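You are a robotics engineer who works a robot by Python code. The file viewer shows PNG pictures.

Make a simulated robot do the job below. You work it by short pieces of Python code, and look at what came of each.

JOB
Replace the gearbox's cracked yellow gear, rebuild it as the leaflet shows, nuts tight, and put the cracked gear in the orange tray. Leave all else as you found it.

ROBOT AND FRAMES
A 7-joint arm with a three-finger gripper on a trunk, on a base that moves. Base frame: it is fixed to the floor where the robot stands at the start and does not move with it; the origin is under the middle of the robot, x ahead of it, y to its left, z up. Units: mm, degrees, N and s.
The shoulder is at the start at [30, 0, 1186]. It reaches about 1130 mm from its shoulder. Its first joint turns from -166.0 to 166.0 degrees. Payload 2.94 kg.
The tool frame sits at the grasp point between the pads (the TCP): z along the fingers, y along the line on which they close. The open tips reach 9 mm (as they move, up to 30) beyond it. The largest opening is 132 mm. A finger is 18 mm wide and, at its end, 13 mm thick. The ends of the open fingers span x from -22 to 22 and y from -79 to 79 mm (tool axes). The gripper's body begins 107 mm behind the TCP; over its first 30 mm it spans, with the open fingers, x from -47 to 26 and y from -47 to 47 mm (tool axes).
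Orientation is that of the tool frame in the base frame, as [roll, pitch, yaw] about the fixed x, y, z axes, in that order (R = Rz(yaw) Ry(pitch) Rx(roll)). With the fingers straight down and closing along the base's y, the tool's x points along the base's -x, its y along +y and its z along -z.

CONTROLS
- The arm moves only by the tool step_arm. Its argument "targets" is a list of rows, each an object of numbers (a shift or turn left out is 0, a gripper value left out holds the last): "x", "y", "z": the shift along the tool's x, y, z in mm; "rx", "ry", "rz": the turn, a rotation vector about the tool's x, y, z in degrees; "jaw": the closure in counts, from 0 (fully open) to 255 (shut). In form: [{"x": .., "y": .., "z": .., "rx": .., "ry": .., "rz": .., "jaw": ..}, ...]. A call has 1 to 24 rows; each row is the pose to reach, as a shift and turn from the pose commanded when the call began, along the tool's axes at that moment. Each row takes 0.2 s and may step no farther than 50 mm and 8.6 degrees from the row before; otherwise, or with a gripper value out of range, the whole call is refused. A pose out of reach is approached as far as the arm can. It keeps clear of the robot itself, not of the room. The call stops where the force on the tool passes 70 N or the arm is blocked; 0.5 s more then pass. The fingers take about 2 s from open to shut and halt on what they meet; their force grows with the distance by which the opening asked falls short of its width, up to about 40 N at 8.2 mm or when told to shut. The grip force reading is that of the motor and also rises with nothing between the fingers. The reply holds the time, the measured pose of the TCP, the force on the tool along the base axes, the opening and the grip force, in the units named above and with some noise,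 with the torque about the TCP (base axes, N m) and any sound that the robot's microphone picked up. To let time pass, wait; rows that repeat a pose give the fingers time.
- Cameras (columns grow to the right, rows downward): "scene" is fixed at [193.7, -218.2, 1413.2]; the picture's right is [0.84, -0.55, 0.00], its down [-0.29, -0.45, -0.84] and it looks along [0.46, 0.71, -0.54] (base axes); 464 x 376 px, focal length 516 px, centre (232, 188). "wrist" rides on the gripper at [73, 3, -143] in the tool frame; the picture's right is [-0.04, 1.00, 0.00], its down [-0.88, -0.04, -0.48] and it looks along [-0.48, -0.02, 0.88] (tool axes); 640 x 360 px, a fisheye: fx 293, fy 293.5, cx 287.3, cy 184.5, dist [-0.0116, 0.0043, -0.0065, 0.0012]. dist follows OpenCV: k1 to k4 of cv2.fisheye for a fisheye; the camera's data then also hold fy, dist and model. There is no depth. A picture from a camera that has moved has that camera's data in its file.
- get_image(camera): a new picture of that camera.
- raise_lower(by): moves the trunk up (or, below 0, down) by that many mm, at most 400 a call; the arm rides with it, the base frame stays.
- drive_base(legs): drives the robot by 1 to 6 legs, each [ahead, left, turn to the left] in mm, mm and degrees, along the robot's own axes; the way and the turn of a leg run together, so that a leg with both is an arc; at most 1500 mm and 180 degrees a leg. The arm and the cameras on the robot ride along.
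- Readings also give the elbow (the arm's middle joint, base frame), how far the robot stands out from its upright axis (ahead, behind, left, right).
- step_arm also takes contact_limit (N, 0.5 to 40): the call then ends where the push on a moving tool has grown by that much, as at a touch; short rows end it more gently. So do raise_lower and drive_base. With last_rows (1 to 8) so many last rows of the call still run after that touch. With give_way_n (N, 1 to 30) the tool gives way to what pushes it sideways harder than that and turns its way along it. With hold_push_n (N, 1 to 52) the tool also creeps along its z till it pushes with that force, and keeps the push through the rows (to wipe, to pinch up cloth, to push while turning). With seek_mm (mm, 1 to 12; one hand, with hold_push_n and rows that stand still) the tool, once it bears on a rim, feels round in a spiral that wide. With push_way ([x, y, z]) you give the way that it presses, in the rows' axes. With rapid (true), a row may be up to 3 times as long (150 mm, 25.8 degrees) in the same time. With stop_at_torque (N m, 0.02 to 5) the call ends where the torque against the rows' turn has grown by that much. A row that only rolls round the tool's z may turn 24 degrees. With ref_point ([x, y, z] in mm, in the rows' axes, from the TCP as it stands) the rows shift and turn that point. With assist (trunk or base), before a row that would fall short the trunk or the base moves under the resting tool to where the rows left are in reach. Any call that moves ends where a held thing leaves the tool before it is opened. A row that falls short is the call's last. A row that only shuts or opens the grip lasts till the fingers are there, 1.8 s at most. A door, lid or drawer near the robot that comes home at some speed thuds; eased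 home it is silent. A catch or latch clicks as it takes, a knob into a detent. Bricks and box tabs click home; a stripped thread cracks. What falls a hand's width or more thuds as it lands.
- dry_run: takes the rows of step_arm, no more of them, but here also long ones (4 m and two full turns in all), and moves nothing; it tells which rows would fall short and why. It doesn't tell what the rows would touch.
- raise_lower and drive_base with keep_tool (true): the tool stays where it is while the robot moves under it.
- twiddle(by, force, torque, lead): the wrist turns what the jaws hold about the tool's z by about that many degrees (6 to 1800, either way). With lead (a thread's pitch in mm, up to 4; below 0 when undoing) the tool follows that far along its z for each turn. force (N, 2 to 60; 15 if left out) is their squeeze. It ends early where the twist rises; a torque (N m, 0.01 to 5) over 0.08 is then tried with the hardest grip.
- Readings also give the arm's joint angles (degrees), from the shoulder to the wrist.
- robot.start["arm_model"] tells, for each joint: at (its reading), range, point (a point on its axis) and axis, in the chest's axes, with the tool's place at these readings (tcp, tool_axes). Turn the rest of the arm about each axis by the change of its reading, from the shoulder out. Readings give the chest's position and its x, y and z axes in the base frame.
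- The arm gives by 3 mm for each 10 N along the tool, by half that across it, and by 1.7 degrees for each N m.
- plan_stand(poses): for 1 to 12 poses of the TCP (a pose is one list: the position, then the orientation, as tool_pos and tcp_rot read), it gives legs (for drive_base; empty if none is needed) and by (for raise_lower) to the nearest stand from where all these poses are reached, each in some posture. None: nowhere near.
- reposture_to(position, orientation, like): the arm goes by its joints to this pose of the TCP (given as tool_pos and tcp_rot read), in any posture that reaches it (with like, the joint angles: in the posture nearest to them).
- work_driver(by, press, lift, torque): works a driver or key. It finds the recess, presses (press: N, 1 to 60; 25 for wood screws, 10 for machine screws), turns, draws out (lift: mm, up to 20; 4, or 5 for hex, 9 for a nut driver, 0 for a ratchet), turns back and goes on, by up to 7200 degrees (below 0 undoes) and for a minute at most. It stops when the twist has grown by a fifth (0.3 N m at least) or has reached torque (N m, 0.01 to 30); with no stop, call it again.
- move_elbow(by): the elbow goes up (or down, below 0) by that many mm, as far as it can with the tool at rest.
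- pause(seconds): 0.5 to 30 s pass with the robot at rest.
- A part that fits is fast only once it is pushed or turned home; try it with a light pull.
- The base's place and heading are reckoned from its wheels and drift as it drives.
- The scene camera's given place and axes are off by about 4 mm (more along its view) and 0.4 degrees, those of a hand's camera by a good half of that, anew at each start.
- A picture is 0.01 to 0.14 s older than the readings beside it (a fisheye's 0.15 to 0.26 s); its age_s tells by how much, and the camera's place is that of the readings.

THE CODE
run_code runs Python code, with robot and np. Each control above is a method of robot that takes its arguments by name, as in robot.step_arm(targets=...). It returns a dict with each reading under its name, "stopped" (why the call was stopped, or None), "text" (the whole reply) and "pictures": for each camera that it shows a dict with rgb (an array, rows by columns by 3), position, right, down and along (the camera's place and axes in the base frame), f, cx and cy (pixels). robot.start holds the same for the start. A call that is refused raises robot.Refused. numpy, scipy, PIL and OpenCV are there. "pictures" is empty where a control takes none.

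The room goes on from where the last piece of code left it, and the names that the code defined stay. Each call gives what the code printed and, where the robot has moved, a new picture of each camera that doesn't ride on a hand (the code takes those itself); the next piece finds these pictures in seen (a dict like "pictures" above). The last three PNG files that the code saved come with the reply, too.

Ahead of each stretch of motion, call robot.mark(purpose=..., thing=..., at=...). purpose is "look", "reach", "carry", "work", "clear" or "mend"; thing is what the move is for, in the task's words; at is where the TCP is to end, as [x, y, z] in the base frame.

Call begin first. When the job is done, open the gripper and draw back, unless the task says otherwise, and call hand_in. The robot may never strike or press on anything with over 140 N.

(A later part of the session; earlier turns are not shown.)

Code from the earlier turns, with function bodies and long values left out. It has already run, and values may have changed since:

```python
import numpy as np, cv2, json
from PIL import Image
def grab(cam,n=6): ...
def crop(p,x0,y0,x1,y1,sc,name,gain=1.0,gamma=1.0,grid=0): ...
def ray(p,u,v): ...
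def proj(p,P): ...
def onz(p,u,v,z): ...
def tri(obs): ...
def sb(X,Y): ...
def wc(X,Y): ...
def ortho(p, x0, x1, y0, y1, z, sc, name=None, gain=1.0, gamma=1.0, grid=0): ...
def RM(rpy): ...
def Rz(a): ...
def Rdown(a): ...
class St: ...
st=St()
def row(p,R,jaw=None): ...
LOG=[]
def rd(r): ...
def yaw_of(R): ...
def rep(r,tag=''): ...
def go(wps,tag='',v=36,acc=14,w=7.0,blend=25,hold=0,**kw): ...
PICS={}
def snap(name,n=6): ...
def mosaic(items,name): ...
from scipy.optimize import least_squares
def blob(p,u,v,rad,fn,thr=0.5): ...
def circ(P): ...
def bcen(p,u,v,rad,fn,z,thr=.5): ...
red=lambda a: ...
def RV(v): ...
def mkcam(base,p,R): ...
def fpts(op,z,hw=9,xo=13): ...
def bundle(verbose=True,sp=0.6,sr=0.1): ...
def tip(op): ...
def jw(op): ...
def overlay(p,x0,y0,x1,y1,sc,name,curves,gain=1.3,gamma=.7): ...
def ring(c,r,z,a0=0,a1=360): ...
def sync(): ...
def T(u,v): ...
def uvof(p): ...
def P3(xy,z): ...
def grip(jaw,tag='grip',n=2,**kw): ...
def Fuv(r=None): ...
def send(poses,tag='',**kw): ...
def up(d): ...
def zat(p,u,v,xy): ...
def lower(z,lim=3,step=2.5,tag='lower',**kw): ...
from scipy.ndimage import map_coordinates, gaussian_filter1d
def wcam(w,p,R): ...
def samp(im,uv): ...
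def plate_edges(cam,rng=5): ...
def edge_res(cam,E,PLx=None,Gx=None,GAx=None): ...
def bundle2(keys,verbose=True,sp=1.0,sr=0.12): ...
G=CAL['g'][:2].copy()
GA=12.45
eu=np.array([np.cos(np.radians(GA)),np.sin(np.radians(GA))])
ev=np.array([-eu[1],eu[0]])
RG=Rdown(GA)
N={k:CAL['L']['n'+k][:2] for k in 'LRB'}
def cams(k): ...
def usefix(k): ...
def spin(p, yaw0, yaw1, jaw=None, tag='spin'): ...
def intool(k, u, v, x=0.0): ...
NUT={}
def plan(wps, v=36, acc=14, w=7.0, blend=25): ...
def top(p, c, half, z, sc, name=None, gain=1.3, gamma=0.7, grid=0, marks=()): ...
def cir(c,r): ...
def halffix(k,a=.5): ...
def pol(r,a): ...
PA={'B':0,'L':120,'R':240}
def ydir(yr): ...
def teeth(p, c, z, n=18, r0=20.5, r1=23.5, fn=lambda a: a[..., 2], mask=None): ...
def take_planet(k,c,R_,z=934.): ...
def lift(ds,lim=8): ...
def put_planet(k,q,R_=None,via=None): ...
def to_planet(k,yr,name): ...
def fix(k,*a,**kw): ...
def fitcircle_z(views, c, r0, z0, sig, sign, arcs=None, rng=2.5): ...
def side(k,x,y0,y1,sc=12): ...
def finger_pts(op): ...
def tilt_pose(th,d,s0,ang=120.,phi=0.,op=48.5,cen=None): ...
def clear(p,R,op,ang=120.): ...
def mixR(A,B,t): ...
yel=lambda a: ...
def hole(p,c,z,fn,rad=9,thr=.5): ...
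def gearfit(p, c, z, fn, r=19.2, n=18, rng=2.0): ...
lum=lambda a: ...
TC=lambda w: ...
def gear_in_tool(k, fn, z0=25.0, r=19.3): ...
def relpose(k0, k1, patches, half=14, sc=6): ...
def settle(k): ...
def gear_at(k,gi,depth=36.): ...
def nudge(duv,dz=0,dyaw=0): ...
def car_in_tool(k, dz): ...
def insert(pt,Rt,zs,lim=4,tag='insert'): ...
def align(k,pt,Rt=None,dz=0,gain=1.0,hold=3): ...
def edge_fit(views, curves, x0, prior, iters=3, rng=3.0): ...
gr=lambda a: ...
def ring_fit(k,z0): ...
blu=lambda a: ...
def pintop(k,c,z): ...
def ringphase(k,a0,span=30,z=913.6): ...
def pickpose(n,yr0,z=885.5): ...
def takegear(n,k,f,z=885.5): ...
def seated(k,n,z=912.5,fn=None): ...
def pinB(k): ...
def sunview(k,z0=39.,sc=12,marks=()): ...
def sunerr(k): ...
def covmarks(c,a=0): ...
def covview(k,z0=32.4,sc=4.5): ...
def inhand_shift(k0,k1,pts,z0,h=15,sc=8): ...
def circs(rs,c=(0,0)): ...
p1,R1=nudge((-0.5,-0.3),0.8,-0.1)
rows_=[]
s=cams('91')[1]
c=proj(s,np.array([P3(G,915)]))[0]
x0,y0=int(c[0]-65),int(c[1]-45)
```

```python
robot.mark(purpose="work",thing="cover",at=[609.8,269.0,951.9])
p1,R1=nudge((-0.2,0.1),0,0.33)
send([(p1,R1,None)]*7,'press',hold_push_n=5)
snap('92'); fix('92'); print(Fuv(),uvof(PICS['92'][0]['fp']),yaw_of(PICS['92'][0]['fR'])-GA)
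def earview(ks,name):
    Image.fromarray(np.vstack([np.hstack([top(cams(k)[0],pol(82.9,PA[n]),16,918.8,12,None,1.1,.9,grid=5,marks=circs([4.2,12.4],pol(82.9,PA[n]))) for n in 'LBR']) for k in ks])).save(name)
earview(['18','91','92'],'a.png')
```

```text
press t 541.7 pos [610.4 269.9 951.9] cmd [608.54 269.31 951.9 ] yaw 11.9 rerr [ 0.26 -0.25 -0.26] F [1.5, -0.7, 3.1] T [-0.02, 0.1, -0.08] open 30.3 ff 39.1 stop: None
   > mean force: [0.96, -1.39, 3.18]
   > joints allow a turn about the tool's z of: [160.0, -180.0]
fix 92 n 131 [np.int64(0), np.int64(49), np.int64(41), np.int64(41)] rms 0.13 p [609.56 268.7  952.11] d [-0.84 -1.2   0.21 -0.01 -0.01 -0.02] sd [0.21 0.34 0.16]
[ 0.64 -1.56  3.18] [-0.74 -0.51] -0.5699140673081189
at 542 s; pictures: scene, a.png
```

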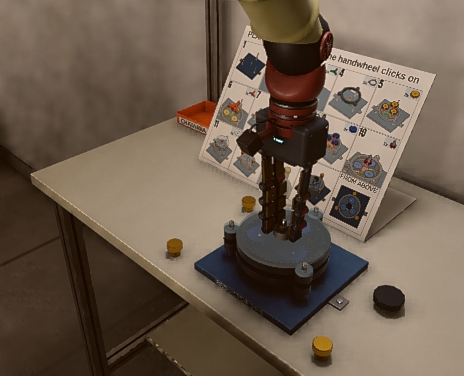

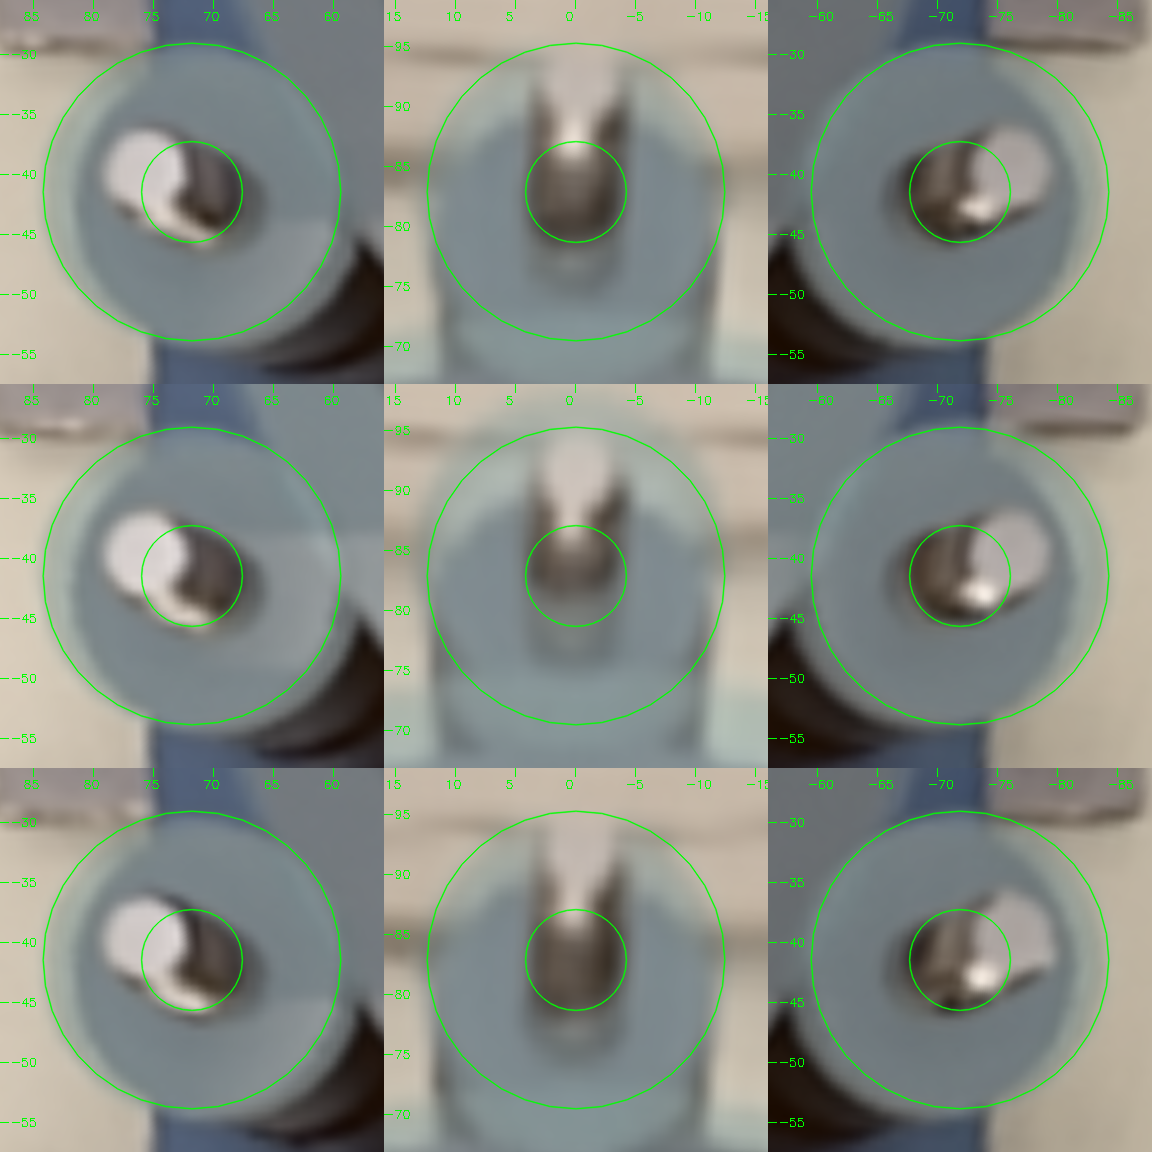

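```python
known=('t:','tool_pos','tcp_rot','ft_force','ft_torque','opening','finger_force','joint angles','elbow','trunk travel','robot x','stands out','chest','mean force')
for r in LOG:
    if r['t']<335:
        ex=[l for l in r['text'].split('\n') if not l.startswith(known)]
        print(r['t'],r['tool_pos'],round(r['tcp_rot'][2]+180,1),r['opening'],r['finger_force'],r['ft_force'],r['ft_torque'],r['joint angles'][-1],' | '.join(ex)[:330])
print({n:{k:(np.round(v[0],1),round(yaw_of(v[1]),1)) if isinstance(v,tuple) else v for k,v in NUT[n].items()} if isinstance(NUT[n],dict) else NUT[n] for n in NUT})
print(N,{n:uvof(N[n]) for n in N})
```

```text
tool's z of: [160.0, -180.0]
9.3 [611.5, 268.6, 1014.8] 12.4 43.9 32.2 [0.2, -0.4, -0.8] [0.02, -0.03, 0.02] 11.9 joints allow a turn about the tool's z of: [160.0, -180.0] | heard: pop
12.4 [691.0, 119.5, 899.1] 12.4 43.9 39.7 [0.0, 0.6, -0.5] [0.01, -0.02, -0.02] -2.8 joints allow a turn about the tool's z of: [170.0, -170.0]
14.7 [691.1, 118.8, 886.1] 12.4 43.9 39.2 [0.3, -0.6, 0.8] [-0.03, -0.02, 0.02] -2.8 joints allow a turn about the tool's z of: [170.0, -170.0] | stopped in row 9: the force on the tool changed by as much as was asked; the commanded pose now lies on the row's line, as far along as the tool got
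15.7 [691.2, 118.7, 886.3] 12.4 54.5 0.1 [-0.7, 0.4, -0.8] [0.0, -0.02, 0.01] -2.8 joints allow a turn about the tool's z of: [170.0, -170.0]
18.5 [585.7, 190.6, 989.1] 12.4 38.7 0.2 [0.3, 0.1, 0.3] [0.0, -0.02, -0.04] 5.8 joints allow a turn about the tool's z of: [160.0, -170.0]
20.2 [585.4, 188.9, 959.9] 12.5 33.8 0.1 [0.2, -0.4, 0.3] [-0.03, 0.01, -0.04] 6.1 joints allow a turn about the tool's z of: [160.0, -170.0]
81.3 [583.8, 190.2, 965.3] 162.4 38.4 0.0 [0.1, -0.2, 0.3] [-0.01, -0.03, 0.0] -144.7 fingers rolled: -870.0 | strokes: 6
83.3 [585.1, 189.0, 962.3] 12.4 33.5 0.1 [0.0, 0.0, 1.0] [-0.02, 0.03, 0.01] 6.5 joints allow a turn about the tool's z of: [160.0, -170.0]
103.8 [586.0, 189.1, 967.9] 162.9 25.4 39.6 [0.0, 0.1, -0.7] [-0.01, 0.01, -0.02] -144.4 fingers rolled: -330.0 | strokes: 3 | stopped: it has come off its thread and is still held
106.8 [548.4, 102.6, 895.9] 102.6 25.4 40.0 [-0.2, 0.1, -0.9] [0.03, -0.03, -0.03] -91.8 joints allow a turn about the tool's z of: [260.0, -80.0]
108.4 [549.4, 101.5, 889.5] 102.7 25.4 39.4 [-1.1, 0.0, -0.8] [0.01, 0.0, 0.0] -91.9 joints allow a turn about the tool's z of: [260.0, -80.0] | stopped in row 6: the force on the tool changed by as much as was asked; the commanded pose now lies on the row's line, as far along as the tool got
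109.1 [547.9, 102.2, 889.2] 102.7 34.9 0.1 [0.3, 0.5, -0.7] [0.0, 0.02, 0.02] -91.7 joints allow a turn about the tool's z of: [260.0, -80.0]
112.4 [690.2, 287.7, 986.9] 12.1 34.9 0.1 [0.9, -0.2, -0.5] [0.01, 0.03, 0.0] 11.4 joints allow a turn about the tool's z of: [160.0, -180.0]
112.9 [690.1, 287.6, 987.0] 12.1 34.9 0.0 [-0.3, -0.3, -0.1] [0.0, -0.01, -0.01] 11.3 
114.4 [692.3, 288.0, 960.3] 12.7 33.1 0.1 [0.1, 0.4, -0.2] [0.0, 0.01, -0.02] 10.8 joints allow a turn about the tool's z of: [160.0, -180.0]
175.7 [691.9, 286.5, 963.3] 172.7 38.2 0.1 [0.0, -0.8, -0.6] [-0.01, 0.0, 0.02] -149.3 fingers rolled: -880.0 | strokes: 6
178.0 [693.2, 286.6, 964.9] 12.3 33.1 0.0 [-0.3, -0.4, -0.2] [0.0, -0.04, 0.02] 11.0 joints allow a turn about the tool's z of: [160.0, -180.0]
198.9 [691.0, 286.0, 968.7] 172.3 25.6 39.9 [-0.3, 0.0, -0.9] [0.02, 0.04, -0.02] -149.2 fingers rolled: -340.0 | strokes: 3 | stopped: it has come off its thread and is still held
202.1 [660.3, 434.0, 897.1] 102.6 25.6 39.6 [0.1, -1.1, -0.7] [0.0, 0.02, 0.02] -68.3 joints allow a turn about the tool's z of: [240.0, -100.0]
203.9 [660.6, 434.0, 890.9] 102.6 25.6 40.0 [1.0, 0.3, -0.1] [0.0, 0.0, 0.0] -68.3 joints allow a turn about the tool's z of: [240.0, -100.0] | stopped in row 6: the force on the tool changed by as much as was asked; the commanded pose now lies on the row's line, as far along as the tool got
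204.6 [660.9, 433.9, 890.5] 102.6 35.3 0.1 [-0.6, 0.4, 0.4] [-0.01, -0.02, 0.0] -68.2 joints allow a turn about the tool's z of: [240.0, -100.0]
208.0 [554.4, 331.6, 988.0] 12.5 35.3 0.0 [0.4, -0.2, -0.5] [-0.01, 0.02, -0.06] 19.9 joints allow a turn about the tool's z of: [150.0, -190.0]
209.5 [554.7, 330.5, 961.2] 12.5 33.0 0.1 [-0.2, 0.0, -0.2] [-0.03, 0.01, -0.02] 19.9 joints allow a turn about the tool's z of: [150.0, -190.0]
283.3 [555.2, 330.2, 965.7] 182.5 38.6 0.1 [0.6, 0.0, -1.1] [-0.02, -0.01, -0.01] -150.8 fingers rolled: -1070.0 | strokes: 7
285.5 [553.5, 330.5, 966.5] 12.4 33.3 0.1 [0.2, -0.1, 0.4] [0.0, -0.01, 0.0] 19.8 joints allow a turn about the tool's z of: [150.0, -190.0]
294.4 [555.3, 330.0, 970.9] 182.6 25.2 39.9 [0.2, -0.6, -0.6] [0.04, 0.0, 0.0] -150.7 fingers rolled: -170.0 | strokes: 2 | stopped: it has come off its thread and is still held
297.9 [485.0, 396.2, 898.5] 102.8 25.2 40.3 [-0.6, -0.4, -1.1] [0.01, -0.02, -0.02] -62.1 joints allow a turn about the tool's z of: [230.0, -110.0]
299.4 [485.3, 394.3, 891.4] 102.8 25.2 39.9 [-1.0, 0.2, -0.1] [0.01, 0.05, 0.01] -62.2 joints allow a turn about the tool's z of: [230.0, -110.0] | stopped in row 5: the force on the tool changed by as much as was asked; the commanded pose now lies on the row's line, as far along as the tool got
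300.4 [485.1, 394.3, 891.5] 102.8 35.4 0.0 [-0.1, 0.3, 0.2] [-0.02, 0.05, 0.0] -62.2 joints allow a turn about the tool's z of: [230.0, -110.0]
304.1 [609.8, 270.4, 986.5] 12.6 58.2 0.1 [0.4, -0.9, -0.7] [0.01, 0.01, 0.02] 12.3 joints allow a turn about the tool's z of: [160.0, -180.0]
305.9 [610.8, 268.3, 950.3] 12.1 41.9 0.1 [0.3, 0.4, -1.1] [-0.01, 0.01, -0.01] 12.3 joints allow a turn about the tool's z of: [160.0, -180.0]
307.5 [610.7, 268.3, 950.5] 12.0 30.7 39.0 [0.5, -1.1, -0.8] [0.03, 0.03, -0.06] 12.6 joints allow a turn about the tool's z of: [160.0, -180.0]
310.1 [610.5, 268.3, 999.3] 12.1 30.7 38.6 [0.1, 0.3, -1.6] [0.01, 0.01, -0.01] 12.5 joints allow a turn about the tool's z of: [160.0, -180.0]
313.4 [643.7, -42.1, 893.6] 12.1 30.7 38.4 [-0.2, -1.0, -0.8] [-0.03, -0.02, -0.01] -16.5 joints allow a turn about the tool's z of: [180.0, -150.0]
315.2 [645.1, -41.8, 886.7] 12.1 30.7 38.7 [0.3, -0.2, -0.9] [0.0, -0.04, -0.01] -16.5 joints allow a turn about the tool's z of: [180.0, -150.0] | stopped in row 7: the force on the tool changed by as much as was asked; the commanded pose now lies on the row's line, as far along as the tool got
316.1 [645.4, -42.0, 886.4] 12.1 41.7 0.1 [-0.1, -0.5, -0.1] [0.03, -0.01, 0.0] -16.4 joints allow a turn about the tool's z of: [180.0, -150.0]
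319.1 [608.8, 269.6, 988.6] 12.5 25.4 0.0 [0.0, -0.1, -0.4] [-0.01, 0.0, -0.02] 12.4 joints allow a turn about the tool's z of: [160.0, -180.0]
320.2 [610.9, 270.2, 950.6] 12.5 25.4 0.1 [0.2, -0.1, -0.6] [0.04, -0.02, -0.01] 12.3 joints allow a turn about the tool's z of: [160.0, -180.0]
321.8 [612.4, 270.0, 951.5] 12.5 13.6 34.3 [0.3, -2.4, 0.1] [-0.08, -0.06, -0.01] 12.5 joints allow a turn about the tool's z of: [160.0, -180.0]
324.2 [610.4, 269.2, 994.8] 12.5 13.6 33.7 [-0.4, -0.5, -0.8] [0.02, -0.02, 0.0] 12.2 joints allow a turn about the tool's z of: [160.0, -180.0]
326.7 [571.1, 429.8, 909.1] 12.6 13.6 34.6 [0.1, 0.3, 0.7] [0.0, -0.01, 0.0] 25.3 joints allow a turn about the tool's z of: [140.0, -190.0]
328.6 [570.7, 429.0, 898.8] 12.6 13.6 34.1 [0.4, 0.1, 0.8] [0.02, -0.04, 0.01] 25.3 joints allow a turn about the tool's z of: [140.0, -190.0] | stopped in row 7: the force on the tool changed by as much as was asked; the commanded pose now lies on the row's line, as far along as the tool got
329.6 [570.6, 429.0, 898.7] 12.5 26.1 0.0 [-0.3, 0.5, -0.4] [-0.03, -0.01, -0.01] 25.4 joints allow a turn about the tool's z of: [140.0, -190.0]
333.0 [546.2, 254.5, 959.9] 102.6 26.1 0.0 [-0.6, 0.6, -0.3] [-0.01, -0.02, 0.01] -76.2 joints allow a turn about the tool's z of: [240.0, -90.0]
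334.2 [547.6, 253.6, 931.1] 102.5 26.1 0.0 [-0.3, -1.0, -0.6] [0.01, -0.02, 0.01] -76.1 joints allow a turn about the tool's z of: [240.0, -90.0]
{'R': (array([549.84, 101.47, 889.72]), array([[ 0.22, -0.98,  0.  ],
       [-0.98, -0.22,  0.  ],
       [-0.  , -0.  , -1.  ]])), 'B': (array([660.96, 433.89, 890.76]), array([[ 0.22, -0.98,  0.  ],
       [-0.98, -0.22,  0.  ],
       [-0.  , -0.01, -1.  ]])), 'L': (array([485.34, 394.01, 891.65]), array([[ 0.22, -0.98,  0.  ],
       [-0.98, -0.22, -0.  ],
       [ 0.  , -0.  , -1.  ]]))}
{'L': array([554.28, 330.52]), 'R': array([585.15, 190.37]), 'B': array([691.09, 287.18])} {'L': array([-41.39,  71.78]), 'R': array([-41.46, -71.74]), 'B': array([82.86, -0.04])}
at 542 s; pictures: none, as the robot has not moved
```

```python
robot.mark(purpose="clear",thing="cover",at=[609.6,268.7,990])
send([(st.p+[0,0,.5],st.R,jw(38))],'open')
RN=Rdown(GA+90)
pn=P3(NUT['L'][0],891.8)
robot.mark(purpose="reach",thing="nut",at=[float(x) for x in pn])
go([(P3(st.p,990),st.R,None),(P3(T(-70,115),980),mixR(st.R,RN,.85),None),(P3(pn,945),RN,None),(P3(pn,910),RN,None)],'toNutL',blend=18,hold=3,w=8)
snap('93'); fix('93'); print(uvof(st.mp),uvof(PICS['93'][0]['fp']),uvof(pn))
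def nutfit(cam,c,z,r=12.3):
    im=np.asarray(cam['rgb'],float); im=im[...,0]+im[...,1]-im[...,2]*1.2; c=np.array(c,float)
    for it in range(4):
        Q=[]; rg=3.5 if it==0 else 1.6
        for a in range(0,360,5):
            rs=np.arange(r-rg-1.2,r+rg+1.2,.1); XY=G+np.array([c+pol(x,a) for x in rs])@np.array([eu,ev]); uv=proj(cam,np.c_[XY,np.full(len(XY),z)])
            g=np.abs(gaussian_filter1d(map_coordinates(im,[uv[:,1],uv[:,0]],order=3,mode='nearest'),3,order=1)); g[:10]=0; g[-10:]=0; Q.append(c+pol(rs[np.argmax(g)],a))
        Q=np.array(Q); so=least_squares(lambda x:np.r_[np.hypot(*(Q-x[:2]).T)-x[2],(x[2]-r)*2],[*c,r],loss='cauchy',f_scale=.3); c=so.x[:2]
    return c,so.x[2],np.median(np.abs(so.fun))
cam=cams('93')[0]; f=nutfit(cam,uvof(pn),872.4); print(f)
top(cam,uvof(pn),24,872.4,14,'a.png',1.1,.8,grid=5,marks=circs([f[1]],f[0]))
```

```text
open t 542.9 pos [610.  268.2 950.6] cmd [608.54 269.31 952.4 ] yaw 12.0 rerr [ 0.14 -0.17 -0.16] F [0.3, 0.5, 1.2] T [0.0, 0.01, 0.01] open 38.0 ff 0.1 stop: None
   > joints allow a turn about the tool's z of: [160.0, -180.0]
toNutL t 546.8 pos [487.5 393.1 907.4] cmd [485.34 394.01 910.  ] yaw 102.5 rerr [ 0.02 -0.1   0.05] F [0.1, 0.0, 0.7] T [-0.02, 0.04, 0.01] open 38.0 ff 0.0 stop: None
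   > mean force: [-0.22, 0.23, -0.26]
   > joints allow a turn about the tool's z of: [230.0, -110.0]
fix 93 n 67 [np.int64(14), np.int64(3), np.int64(50), np.int64(0)] rms 0.09 p [489.28 393.89 905.86] d [ 1.78  0.79 -1.54  0.02  0.02  0.09] sd [0.24 0.19 0.58]
[-93.11 147.28] [-91.2  147.66] [-95.02 148.63]
(array([-93.11, 149.31]), np.float64(12.364943632843515), np.float64(0.34990629108610527))
at 547 s; pictures: scene, a.png
```

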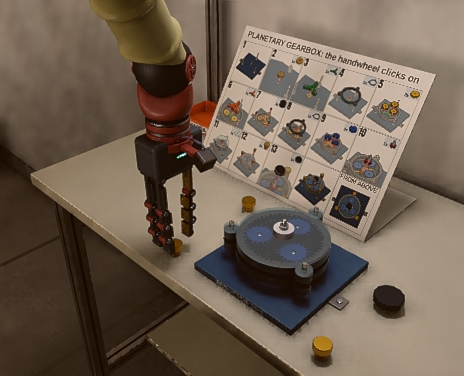

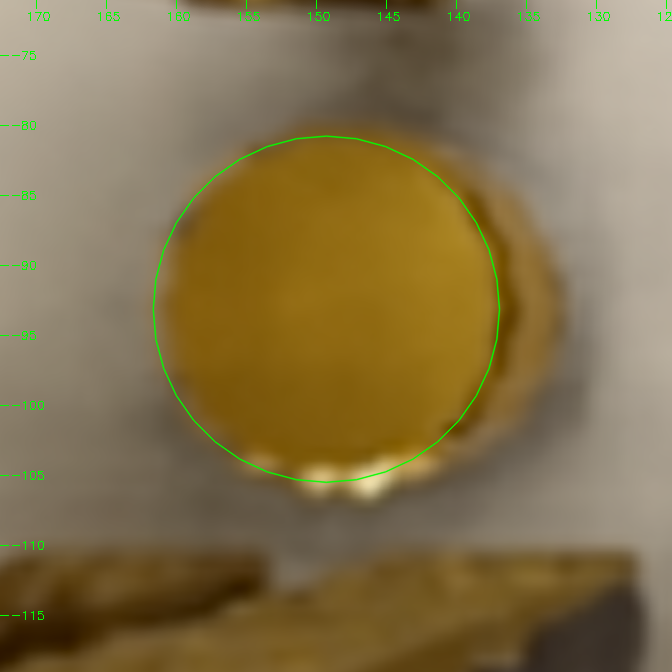

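```python
w=PICS['93'][0]; rel=np.array([-93.1,149.0])-uvof(w['fp']); st.p=(st.mp*2+w['fp'])/3
p1,R1=nudge(rel); p1[2]=891.8
go([(p1,R1,None)],'down',v=12,acc=8,hold=1); grip(jw(17)); snap('94'); fix('94')
def nut_in_tool(k,z0=19.4):
    cam=wcam(PICS[k][0],P3(G,900.),RG); f=nutfit(cam,(0,0),900-z0); return np.array([-f[0][0],f[0][1]]),f[1],f[2]
def nutview(ks,z0=19.4):
    return np.hstack([top(wcam(PICS[k][0],P3(G,900.),RG),(0,0),22,900-z0,10,None,1.3,.7,grid=5,marks=circs([12.3],nut_in_tool(k,z0)[0]*[-1,1])) for k in ks])
ni=nut_in_tool('94'); print(ni)
pt=P3(N['L']-(RN@[*ni[0],0])[:2],961.)
robot.mark(purpose="carry",thing="nut",at=[float(pt[0]),float(pt[1]),966.])
go([(P3(st.p,975),st.R,None),(P3(pt,985),RN,None),(P3(pt,975),RN,None)],'carryNut',blend=22,hold=3)
snap('95'); fix('95'); ni=nut_in_tool('95'); w=PICS['95'][0]; print(ni,uvof(w['fp']+w['fR']@[*ni[0],42]),uvof(N['L']))
for k in map(str,range(5,17)): print(k,PICS[k][0]['open'],PICS[k][0]['tp'],PICS[k][0].get('fp'))
Image.fromarray(nutview(['94','95'])).save('a.png'); crop(PICS['95'][0],0,0,640,360,2,'b.png',1.2,.8)
```

```text
down t 547.9 pos [484.  394.2 893.7] cmd [485.95 394.26 891.8 ] yaw 102.5 rerr [ 0.02 -0.1   0.05] F [-0.4, -0.1, -0.1] T [0.01, -0.03, 0.03] open 38.0 ff 0.0 stop: None
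   > joints allow a turn about the tool's z of: [230.0, -110.0]
grip t 549.4 pos [483.6 394.1 893.8] cmd [485.95 394.26 891.8 ] yaw 102.5 rerr [-0.1  -0.02  0.05] F [-0.6, 0.6, 0.1] T [-0.01, -0.03, 0.02] open 25.7 ff 38.9 stop: None
   > mean force: [0.09, 0.03, 0.01]
   > joints allow a turn about the tool's z of: [230.0, -110.0]
fix 94 n 76 [np.int64(13), np.int64(13), np.int64(50), np.int64(0)] rms 0.08 p [483.91 393.39 893.77] d [ 0.31 -0.71 -0.03  0.01 -0.01  0.05] sd [0.2  0.16 0.56]
(array([-1.08, -0.06]), np.float64(12.431286198007239), np.float64(0.24738795549902726))
carryNut t 551.7 pos [552.1 330.5 975. ] cmd [554.45 329.46 975.  ] yaw 102.5 rerr [-0.1  -0.02  0.05] F [-0.5, -0.3, -0.5] T [0.02, 0.02, 0.0] open 25.7 ff 39.0 stop: None
   > mean force: [0.3, -0.06, -0.61]
   > joints allow a turn about the tool's z of: [240.0, -100.0]
fix 95 n 95 [np.int64(37), np.int64(33), np.int64(25), np.int64(0)] rms 0.20 p [551.8  329.02 976.81] d [-0.3  -1.48  1.81  0.02 -0.01  0.05] sd [0.37 0.46 0.34]
(array([-0.62,  0.19]), np.float64(12.263865733467055), np.float64(0.20704442953944735)) [-44.32  71.39] [-41.39  71.78]
5 38.7 [585.7 190.6 989.1] [586.2  190.83 989.37]
6 38.4 [583.8 190.2 965.3] [583.71 190.49 966.6 ]
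7 25.4 [586.  189.1 967.9] [586.44 190.06 969.78]
8 25.4 [549.4 101.5 889.5] [549.84 101.47 889.72]
9 34.9 [690.1 287.6 987. ] [689.6  287.23 987.9 ]
10 38.2 [691.9 286.5 963.3] [690.77 287.41 963.84]
11 25.6 [691.  286.  968.7] [690.93 286.55 969.69]
12 25.6 [660.6 434.  890.9] [660.96 433.89 890.76]
13 35.3 [554.4 331.6 988. ] [554.47 331.99 988.05]
14 38.6 [555.2 330.2 965.7] [555.26 331.22 965.21]
15 25.2 [555.3 330.  970.9] [554.46 330.59 970.87]
16 25.2 [485.3 394.3 891.4] [485.34 394.01 891.65]
at 552 s; pictures: scene, a.png, b.png
```

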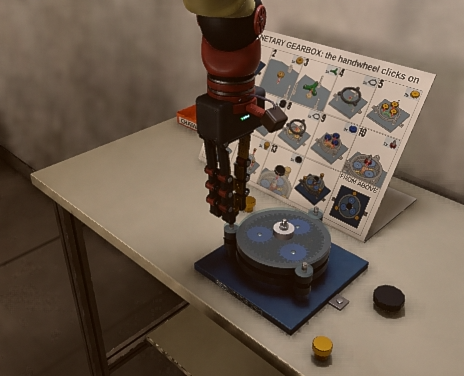

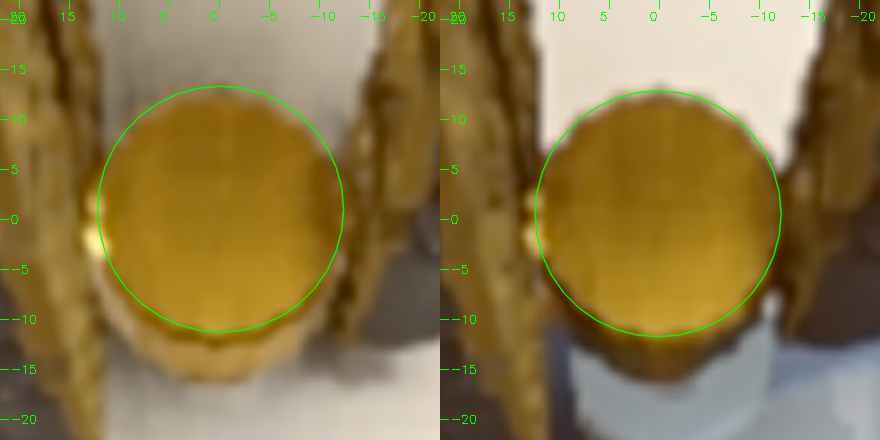

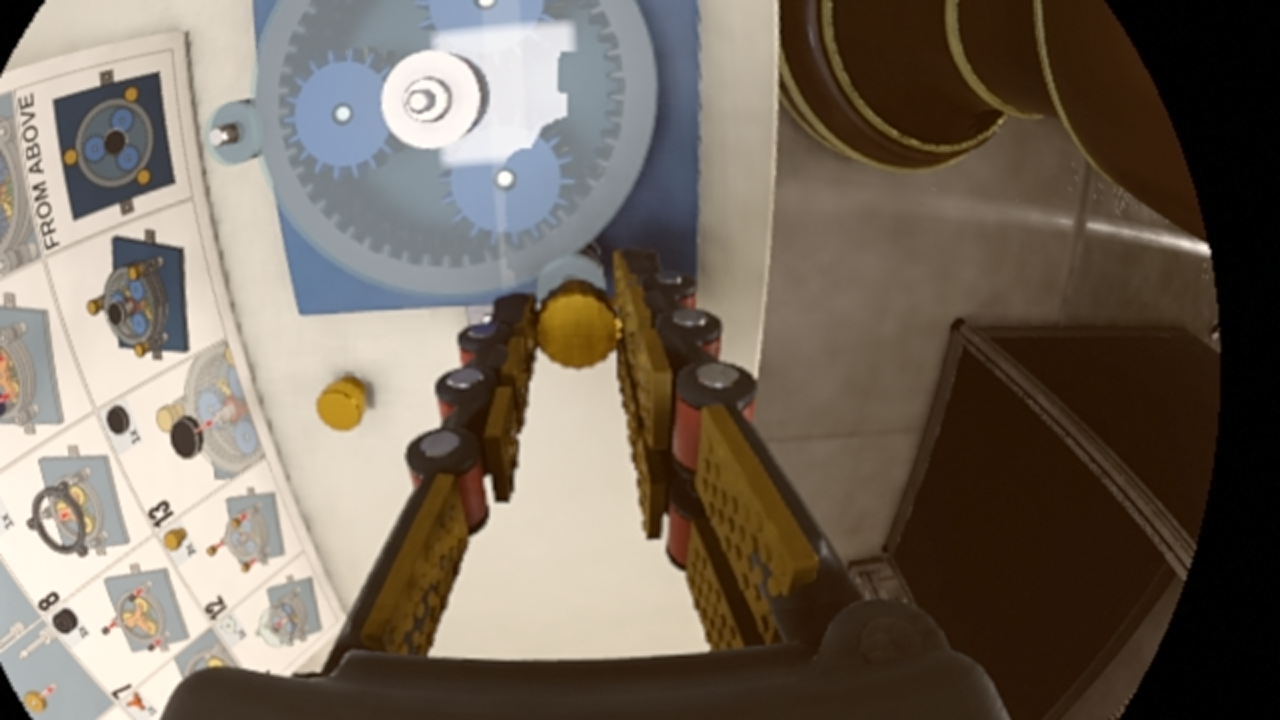

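```python
for k,z0,n in (('7',17.4,'R'),('8',17.4,'R'),('11',18.4,'B'),('12',18.4,'B'),('15',19.3,'L'),('16',19.3,'L'),('94',21.4,'L'),('95',21.4,'L')):
    w=PICS[k][0]; ni=nut_in_tool(k,z0); tr=w['fR'].T@(P3(N[n],925)-w['fp'])
    print(k,ni,'stud in tool',tr)
Image.fromarray(np.vstack([np.hstack([nutview([k],z0) for k,z0 in kk]) for kk in ((('7',17.4),('11',18.4),('15',19.3)),(('16',19.3),('94',21.4),('95',21.4)))])).save('a.png')
print('shaft',pintop('95',np.zeros(2),945)[:2], 'studB',pintop('95',uvof(N['B']),928)[:2])
```

```text
7 (array([-0.94,  0.15]), np.float64(12.312484513871235), np.float64(0.5720097690174573)) stud in tool [-0.91 -0.09 44.79]
8 (array([-0.67,  0.1 ]), np.float64(12.120416046591647), np.float64(0.18857700259185073)) stud in tool [-79.18 -53.99 -34.8 ]
11 (array([-0.63,  0.11]), np.float64(11.733092732712139), np.float64(0.2694904787186303)) stud in tool [ 0.05 -0.5  44.69]
12 (array([-0.22,  0.41]), np.float64(13.1059129782989), np.float64(0.5323643591791907)) stud in tool [149.63   2.11 -34.77]
15 (array([-1.11,  0.12]), np.float64(12.337496840851689), np.float64(0.3408144393990664)) stud in tool [-0.24  0.12 45.87]
16 (array([-1.53, -0.03]), np.float64(12.483634823667002), np.float64(0.21320137021393748)) stud in tool [ 77.22 -53.18 -33.21]
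94 (array([-2.  , -0.11]), np.float64(12.579509144539307), np.float64(0.29967997737119845)) stud in tool [ 76.71 -55.03 -31.09]
95 (array([-1.55,  0.17]), np.float64(12.406444292173429), np.float64(0.2080079477111525)) stud in tool [-1.01 -2.73 51.81]
shaft (array([-0.76,  0.38]), np.float32(0.59974164)) studB (array([83.11,  0.16]), np.float32(2.6463828))
at 552 s; pictures: a.png
```

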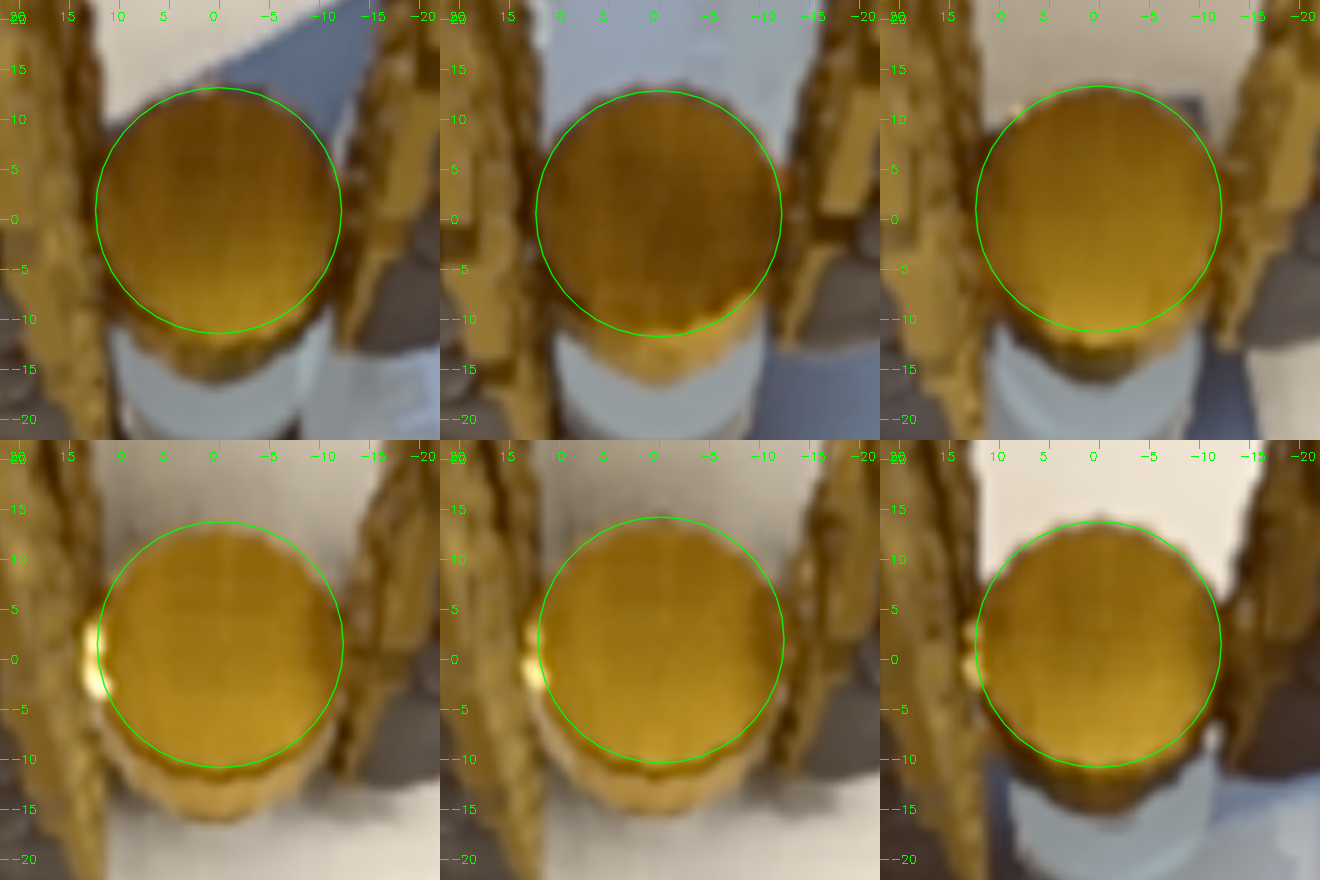

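```python
def nuterr(k,n,off):
    w=PICS[k][0]; e=uvof(N[n])-uvof(w['fp']+w['fR']@[*off,44]); print(' nut err',e,'z',w['fp'][2]); return e
off=np.array([-0.9,0.1])
p1,R1=nudge(nuterr('95','L',off)*.9,-1.5)
send([(p1,R1,None)]*4,'align'); snap('96'); fix('96'); e=nuterr('96','L',off)
if np.hypot(*e)<1.2:
    p1,R1=nudge(e*.7); z0=st.p[2]
    insert(p1,R1,[z0-d for d in (1.5,3,4.5,6,7.5,9,10.5)],lim=3)
    settle('97'); print(Fuv()); e=nuterr('97','L',off); print('nut bottom',PICS['97'][0]['fp'][2]-44.2)
```

```text
nut err [2.84 0.1 ] z 976.8145224856708
align t 552.6 pos [555.  330.5 974.5] cmd [556.93 330.1  973.5 ] yaw 102.5 rerr [-0.1  -0.02  0.05] F [-0.9, 0.3, -0.4] T [0.0, 0.01, 0.04] open 25.7 ff 38.8 stop: None
   > mean force: [0.16, -0.08, -0.81]
   > joints allow a turn about the tool's z of: [240.0, -100.0]
fix 96 n 96 [np.int64(37), np.int64(34), np.int64(25), np.int64(0)] rms 0.18 p [554.78 329.78 975.58] d [-0.22 -0.72  1.08  0.02 -0.02  0.01] sd [0.37 0.44 0.32]
 nut err [-0.25 -0.01] z 975.5782680641922
insert t 554.4 pos [554.2 329.8 967.6] cmd [556.76 330.05 967.6 ] yaw 102.7 rerr [-0.12  0.08  0.25] F [-2.3, -0.8, -0.4] T [0.0, 0.02, 0.0] open 25.7 ff 38.4 stop: stopped in row 6: the force on the tool changed by as much as was asked; the commanded pose now lies on the row's line, as far along as the tool got
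   > joints allow a turn about the tool's z of: [240.0, -100.0]
   > stopped in row 6: the force on the tool changed by as much as was asked; the commanded pose now lies on the row's line, as far along as the tool got
fix 97 n 92 [np.int64(34), np.int64(33), np.int64(25), np.int64(0)] rms 0.20 p [554.65 329.07 968.48] d [ 0.45 -0.73  0.88  0.04 -0.02 -0.11] sd [0.36 0.46 0.32]
[-2.48 -0.29 -0.42]
 nut err [0.19 0.64] z 968.4813956217023
nut bottom 924.2813956217022
at 555 s; pictures: scene
```

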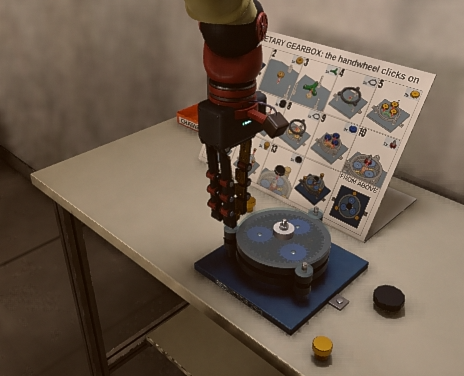

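```python
robot.mark(purpose="work",thing="nut",at=[float(N['L'][0]),float(N['L'][1]),963.])
r=robot.twiddle(by=1500,force=20,torque=0.7,lead=1.5); rd(r); print(r['text'])
settle('98'); w=PICS['98'][0]; print(uvof(w['fp'])-uvof(N['L']),yaw_of(w['fR']))
crop(w,0,0,640,360,2,'b.png',1.2,.8)
s=cams('98')[1]; c=proj(s,np.array([P3(N['L'],930)]))[0]; x0,y0=int(c[0]-25),int(c[1]-25)
Image.fromarray(np.hstack([crop(PICS[k][1],x0,y0,x0+50,y0+50,9,'t.png',1.6,.6) for k in ('1','97','98')])).save('a.png')
```

```text
t: 614.3
tool_pos: [552.8, 329.4, 964.3]
tcp_rot: [179.2, 0.3, 61.8]
ft_force: [-0.5, 0.0, -0.1]
mean force: [0.19, 0.28, 0.11]
ft_torque: [-0.02, 0.02, -0.02]
opening: 38.6
finger_force: 0.1
joint angles: [-32.4, 21.8, 30.9, 81.7, -1.0, 45.0, 151.4]
elbow: [272.8, 153.0, 1495.3]
trunk travel left (down, up): [-250.0, 290.0]
robot x, y, heading: [1.0, 0.2, 0.1]
stands out: [617.0, 270.0, 418.0, 270.0]
chest position: [5.5, 3.6, 1185.3]
chest axes: [[1.0, 0.0, -0.0046], [0.0, 1.0, -0.0035], [0.0046, 0.0035, 1.0]]
fingers rolled: 1120.0
strokes: 7
fix 98 n 126 [np.int64(42), np.int64(34), np.int64(40), np.int64(10)] rms 0.06 p [553.83 329.52 965.08] d [ 0.93  0.02  0.78  0.2   0.08 -0.04] sd [0.44 0.38 0.27]
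[-0.66 -0.89] -118.23473341158127
at 615 s; pictures: scene, b.png, t.png, a.png
```

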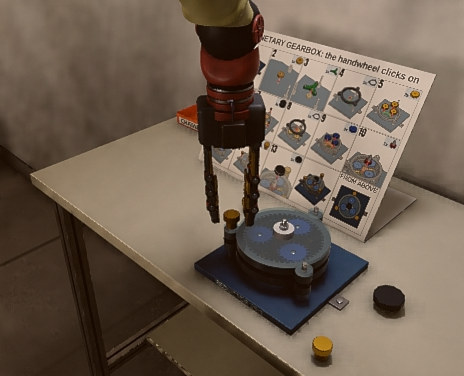

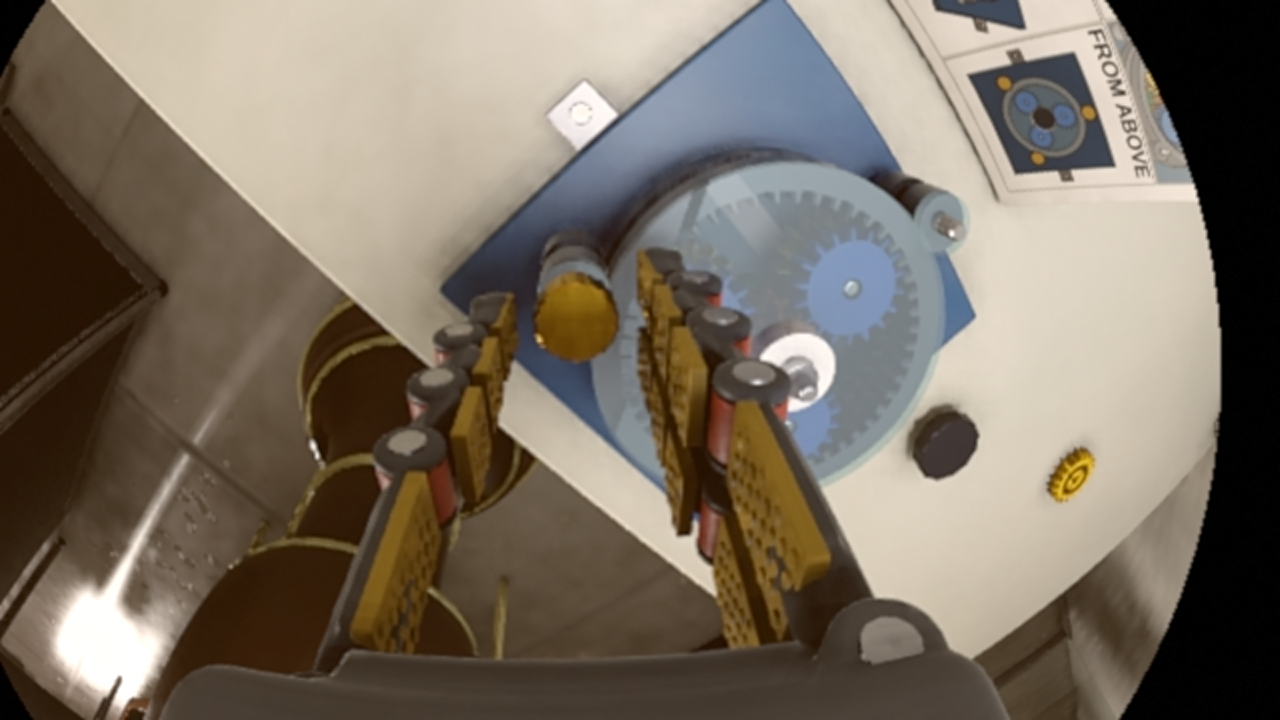

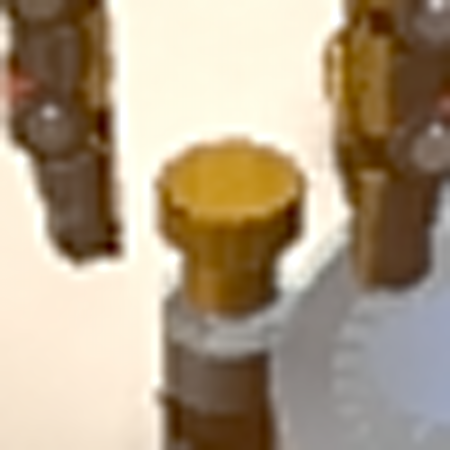

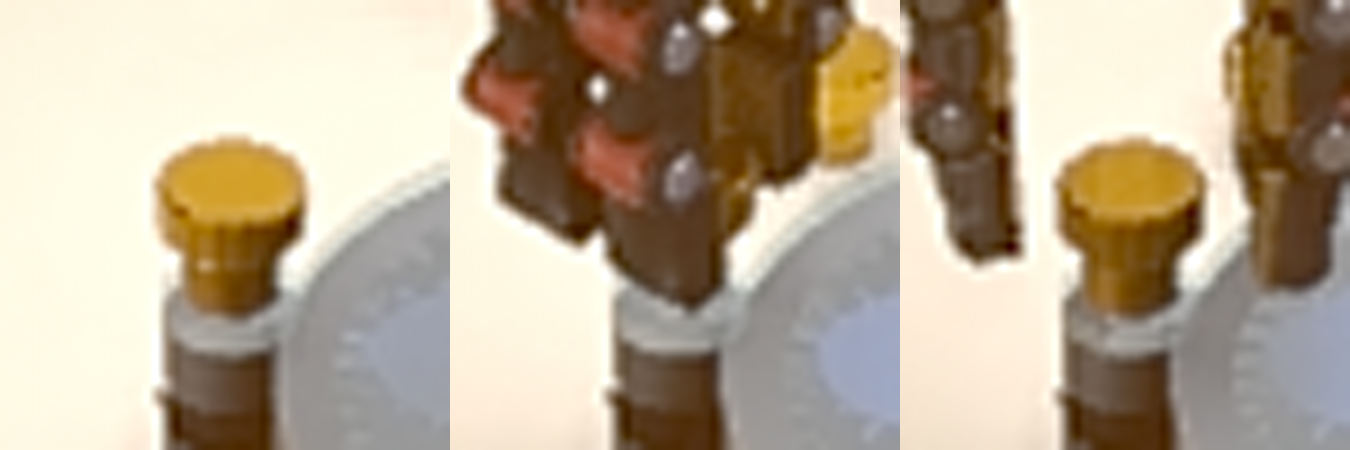

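```python
def nutdz(k,n,k0='1'):
    s=cams(k)[1]; c=proj(s,np.array([P3(N[n],939),P3(N[n],940)])); x0,y0=int(c[0][0]-9),int(c[0][1]-8); sc=10
    def im(kk,m):
        a=np.asarray(PICS[kk][1]['rgb'],np.float32); a=(a[...,0]-a[...,2])/(a.sum(2)+20); return cv2.resize(a[y0-m:y0+14+m,x0-m:x0+19+m],None,fx=sc,fy=sc,interpolation=cv2.INTER_CUBIC)
    m=cv2.matchTemplate(im(k,3),im(k0,0),cv2.TM_CCOEFF_NORMED); _,mx,_,(j,i)=cv2.minMaxLoc(m)
    return round((i/sc-3)/(c[1]-c[0])[1],2),round(j/sc-3,2),round(mx,2)
print('dz',nutdz('98','L'))
usefix('98'); st.jaw=jw(38.6)
spin(P3(N['L'],962.0),-118.2,GA+90,jw(34))
r=robot.twiddle(by=500,force=20,torque=0.7,lead=1.5); rd(r); print(r['text'])
settle('99'); w=PICS['99'][0]; print(uvof(w['fp'])-uvof(N['L']),yaw_of(w['fR']),'dz',nutdz('99','L'))
Image.fromarray(np.hstack([crop(PICS[k][1],x0,y0,x0+50,y0+50,9,'t.png',1.6,.6) for k in ('1','98','99')])).save('a.png')
```

```text
dz (np.float64(-0.0), -0.1, 0.99)
spin t 617.5 pos [553.8 330.3 960.3] cmd [554.28 330.52 962.  ] yaw 102.6 rerr [0.39 0.09 0.15] F [-0.4, 1.1, -0.6] T [-0.03, 0.02, -0.01] open 34.3 ff 0.0 stop: None
   > joints allow a turn about the tool's z of: [240.0, -100.0]
t: 644.7
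tool_pos: [554.0, 330.0, 959.9]
tcp_rot: [-179.9, 0.0, -137.2]
ft_force: [0.5, -0.1, -0.6]
mean force: [-0.4, 0.26, -0.31]
ft_torque: [0.0, -0.03, 0.0]
opening: 38.3
finger_force: 0.1
joint angles: [-32.2, 22.4, 30.9, 81.2, -0.2, 45.2, -10.5]
elbow: [278.7, 157.0, 1492.7]
trunk travel left (down, up): [-250.0, 290.0]
robot x, y, heading: [1.0, 0.2, 0.1]
stands out: [620.0, 270.0, 393.0, 270.0]
chest position: [5.6, 3.6, 1185.3]
chest axes: [[1.0, 0.0, -0.0046], [0.0, 1.0, -0.0035], [0.0046, 0.0035, 1.0]]
fingers rolled: 222.0
strokes: 4
stopped: it turns too hard, or the strokes slip, at about 0.56 N m
fix 99 n 103 [np.int64(11), np.int64(36), np.int64(27), np.int64(29)] rms 0.07 p [554.24 329.87 961.37] d [ 0.24 -0.13  1.47  0.01  0.05 -0.03] sd [0.28 0.36 0.36]
[-0.17 -0.63] 42.774239203657956 dz (np.float64(-0.0), 0.0, 0.98)
at 645 s; pictures: scene, t.png, a.png
```

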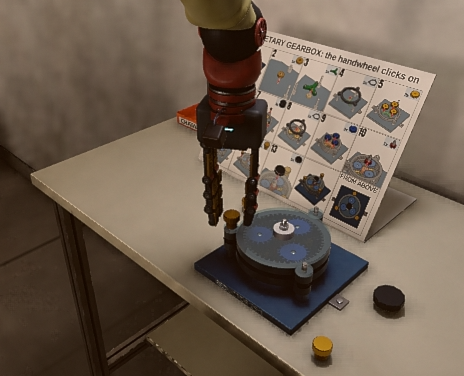

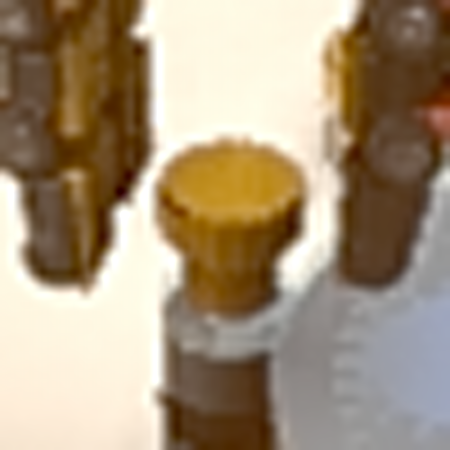

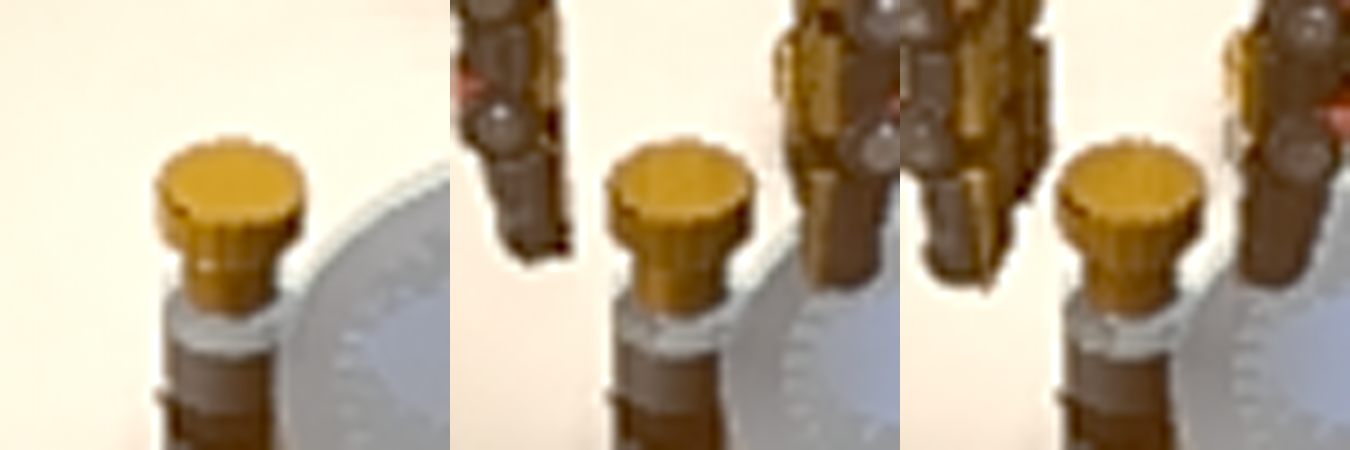

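```python
usefix('99'); st.p=(st.p+st.mp)/2; st.jaw=jw(38.3)
pn=P3(NUT['B'][0],891.8)
robot.mark(purpose="reach",thing="nut",at=[float(x) for x in pn])
go([(P3(st.p,990),st.R,None),(P3(T(50,135),975),RN,None),(P3(pn,945),RN,None),(P3(pn,910),RN,None)],'toNutB',blend=16,hold=3,w=8)
snap('100'); fix('100'); print(uvof(st.mp),uvof(PICS['100'][0]['fp']),uvof(pn))
cam=cams('100')[0]; f=nutfit(cam,uvof(pn),872.4); print(f)
top(cam,uvof(pn),24,872.4,14,'a.png',1.1,.8,grid=5,marks=circs([f[1]],f[0]))
```

```text
toNutB t 648.7 pos [660.1 433.9 909.8] cmd [660.96 433.89 910.  ] yaw 102.7 rerr [-0.41  0.01  0.25] F [0.1, -0.4, -0.9] T [-0.01, 0.01, 0.02] open 38.3 ff 0.1 stop: None
   > mean force: [0.1, 0.48, 0.14]
   > joints allow a turn about the tool's z of: [240.0, -100.0]
fix 100 n 68 [np.int64(13), np.int64(5), np.int64(50), np.int64(0)] rms 0.09 p [660.58 434.42 909.91] d [ 0.48  0.52  0.11  0.01  0.01 -0.15] sd [0.19 0.17 0.55]
[ 84.23 149.91] [ 84.81 150.31] [ 85.07 149.71]
(array([ 84.86, 150.25]), np.float64(12.340815048673596), np.float64(0.24129129735275434))
at 649 s; pictures: scene, a.png
```

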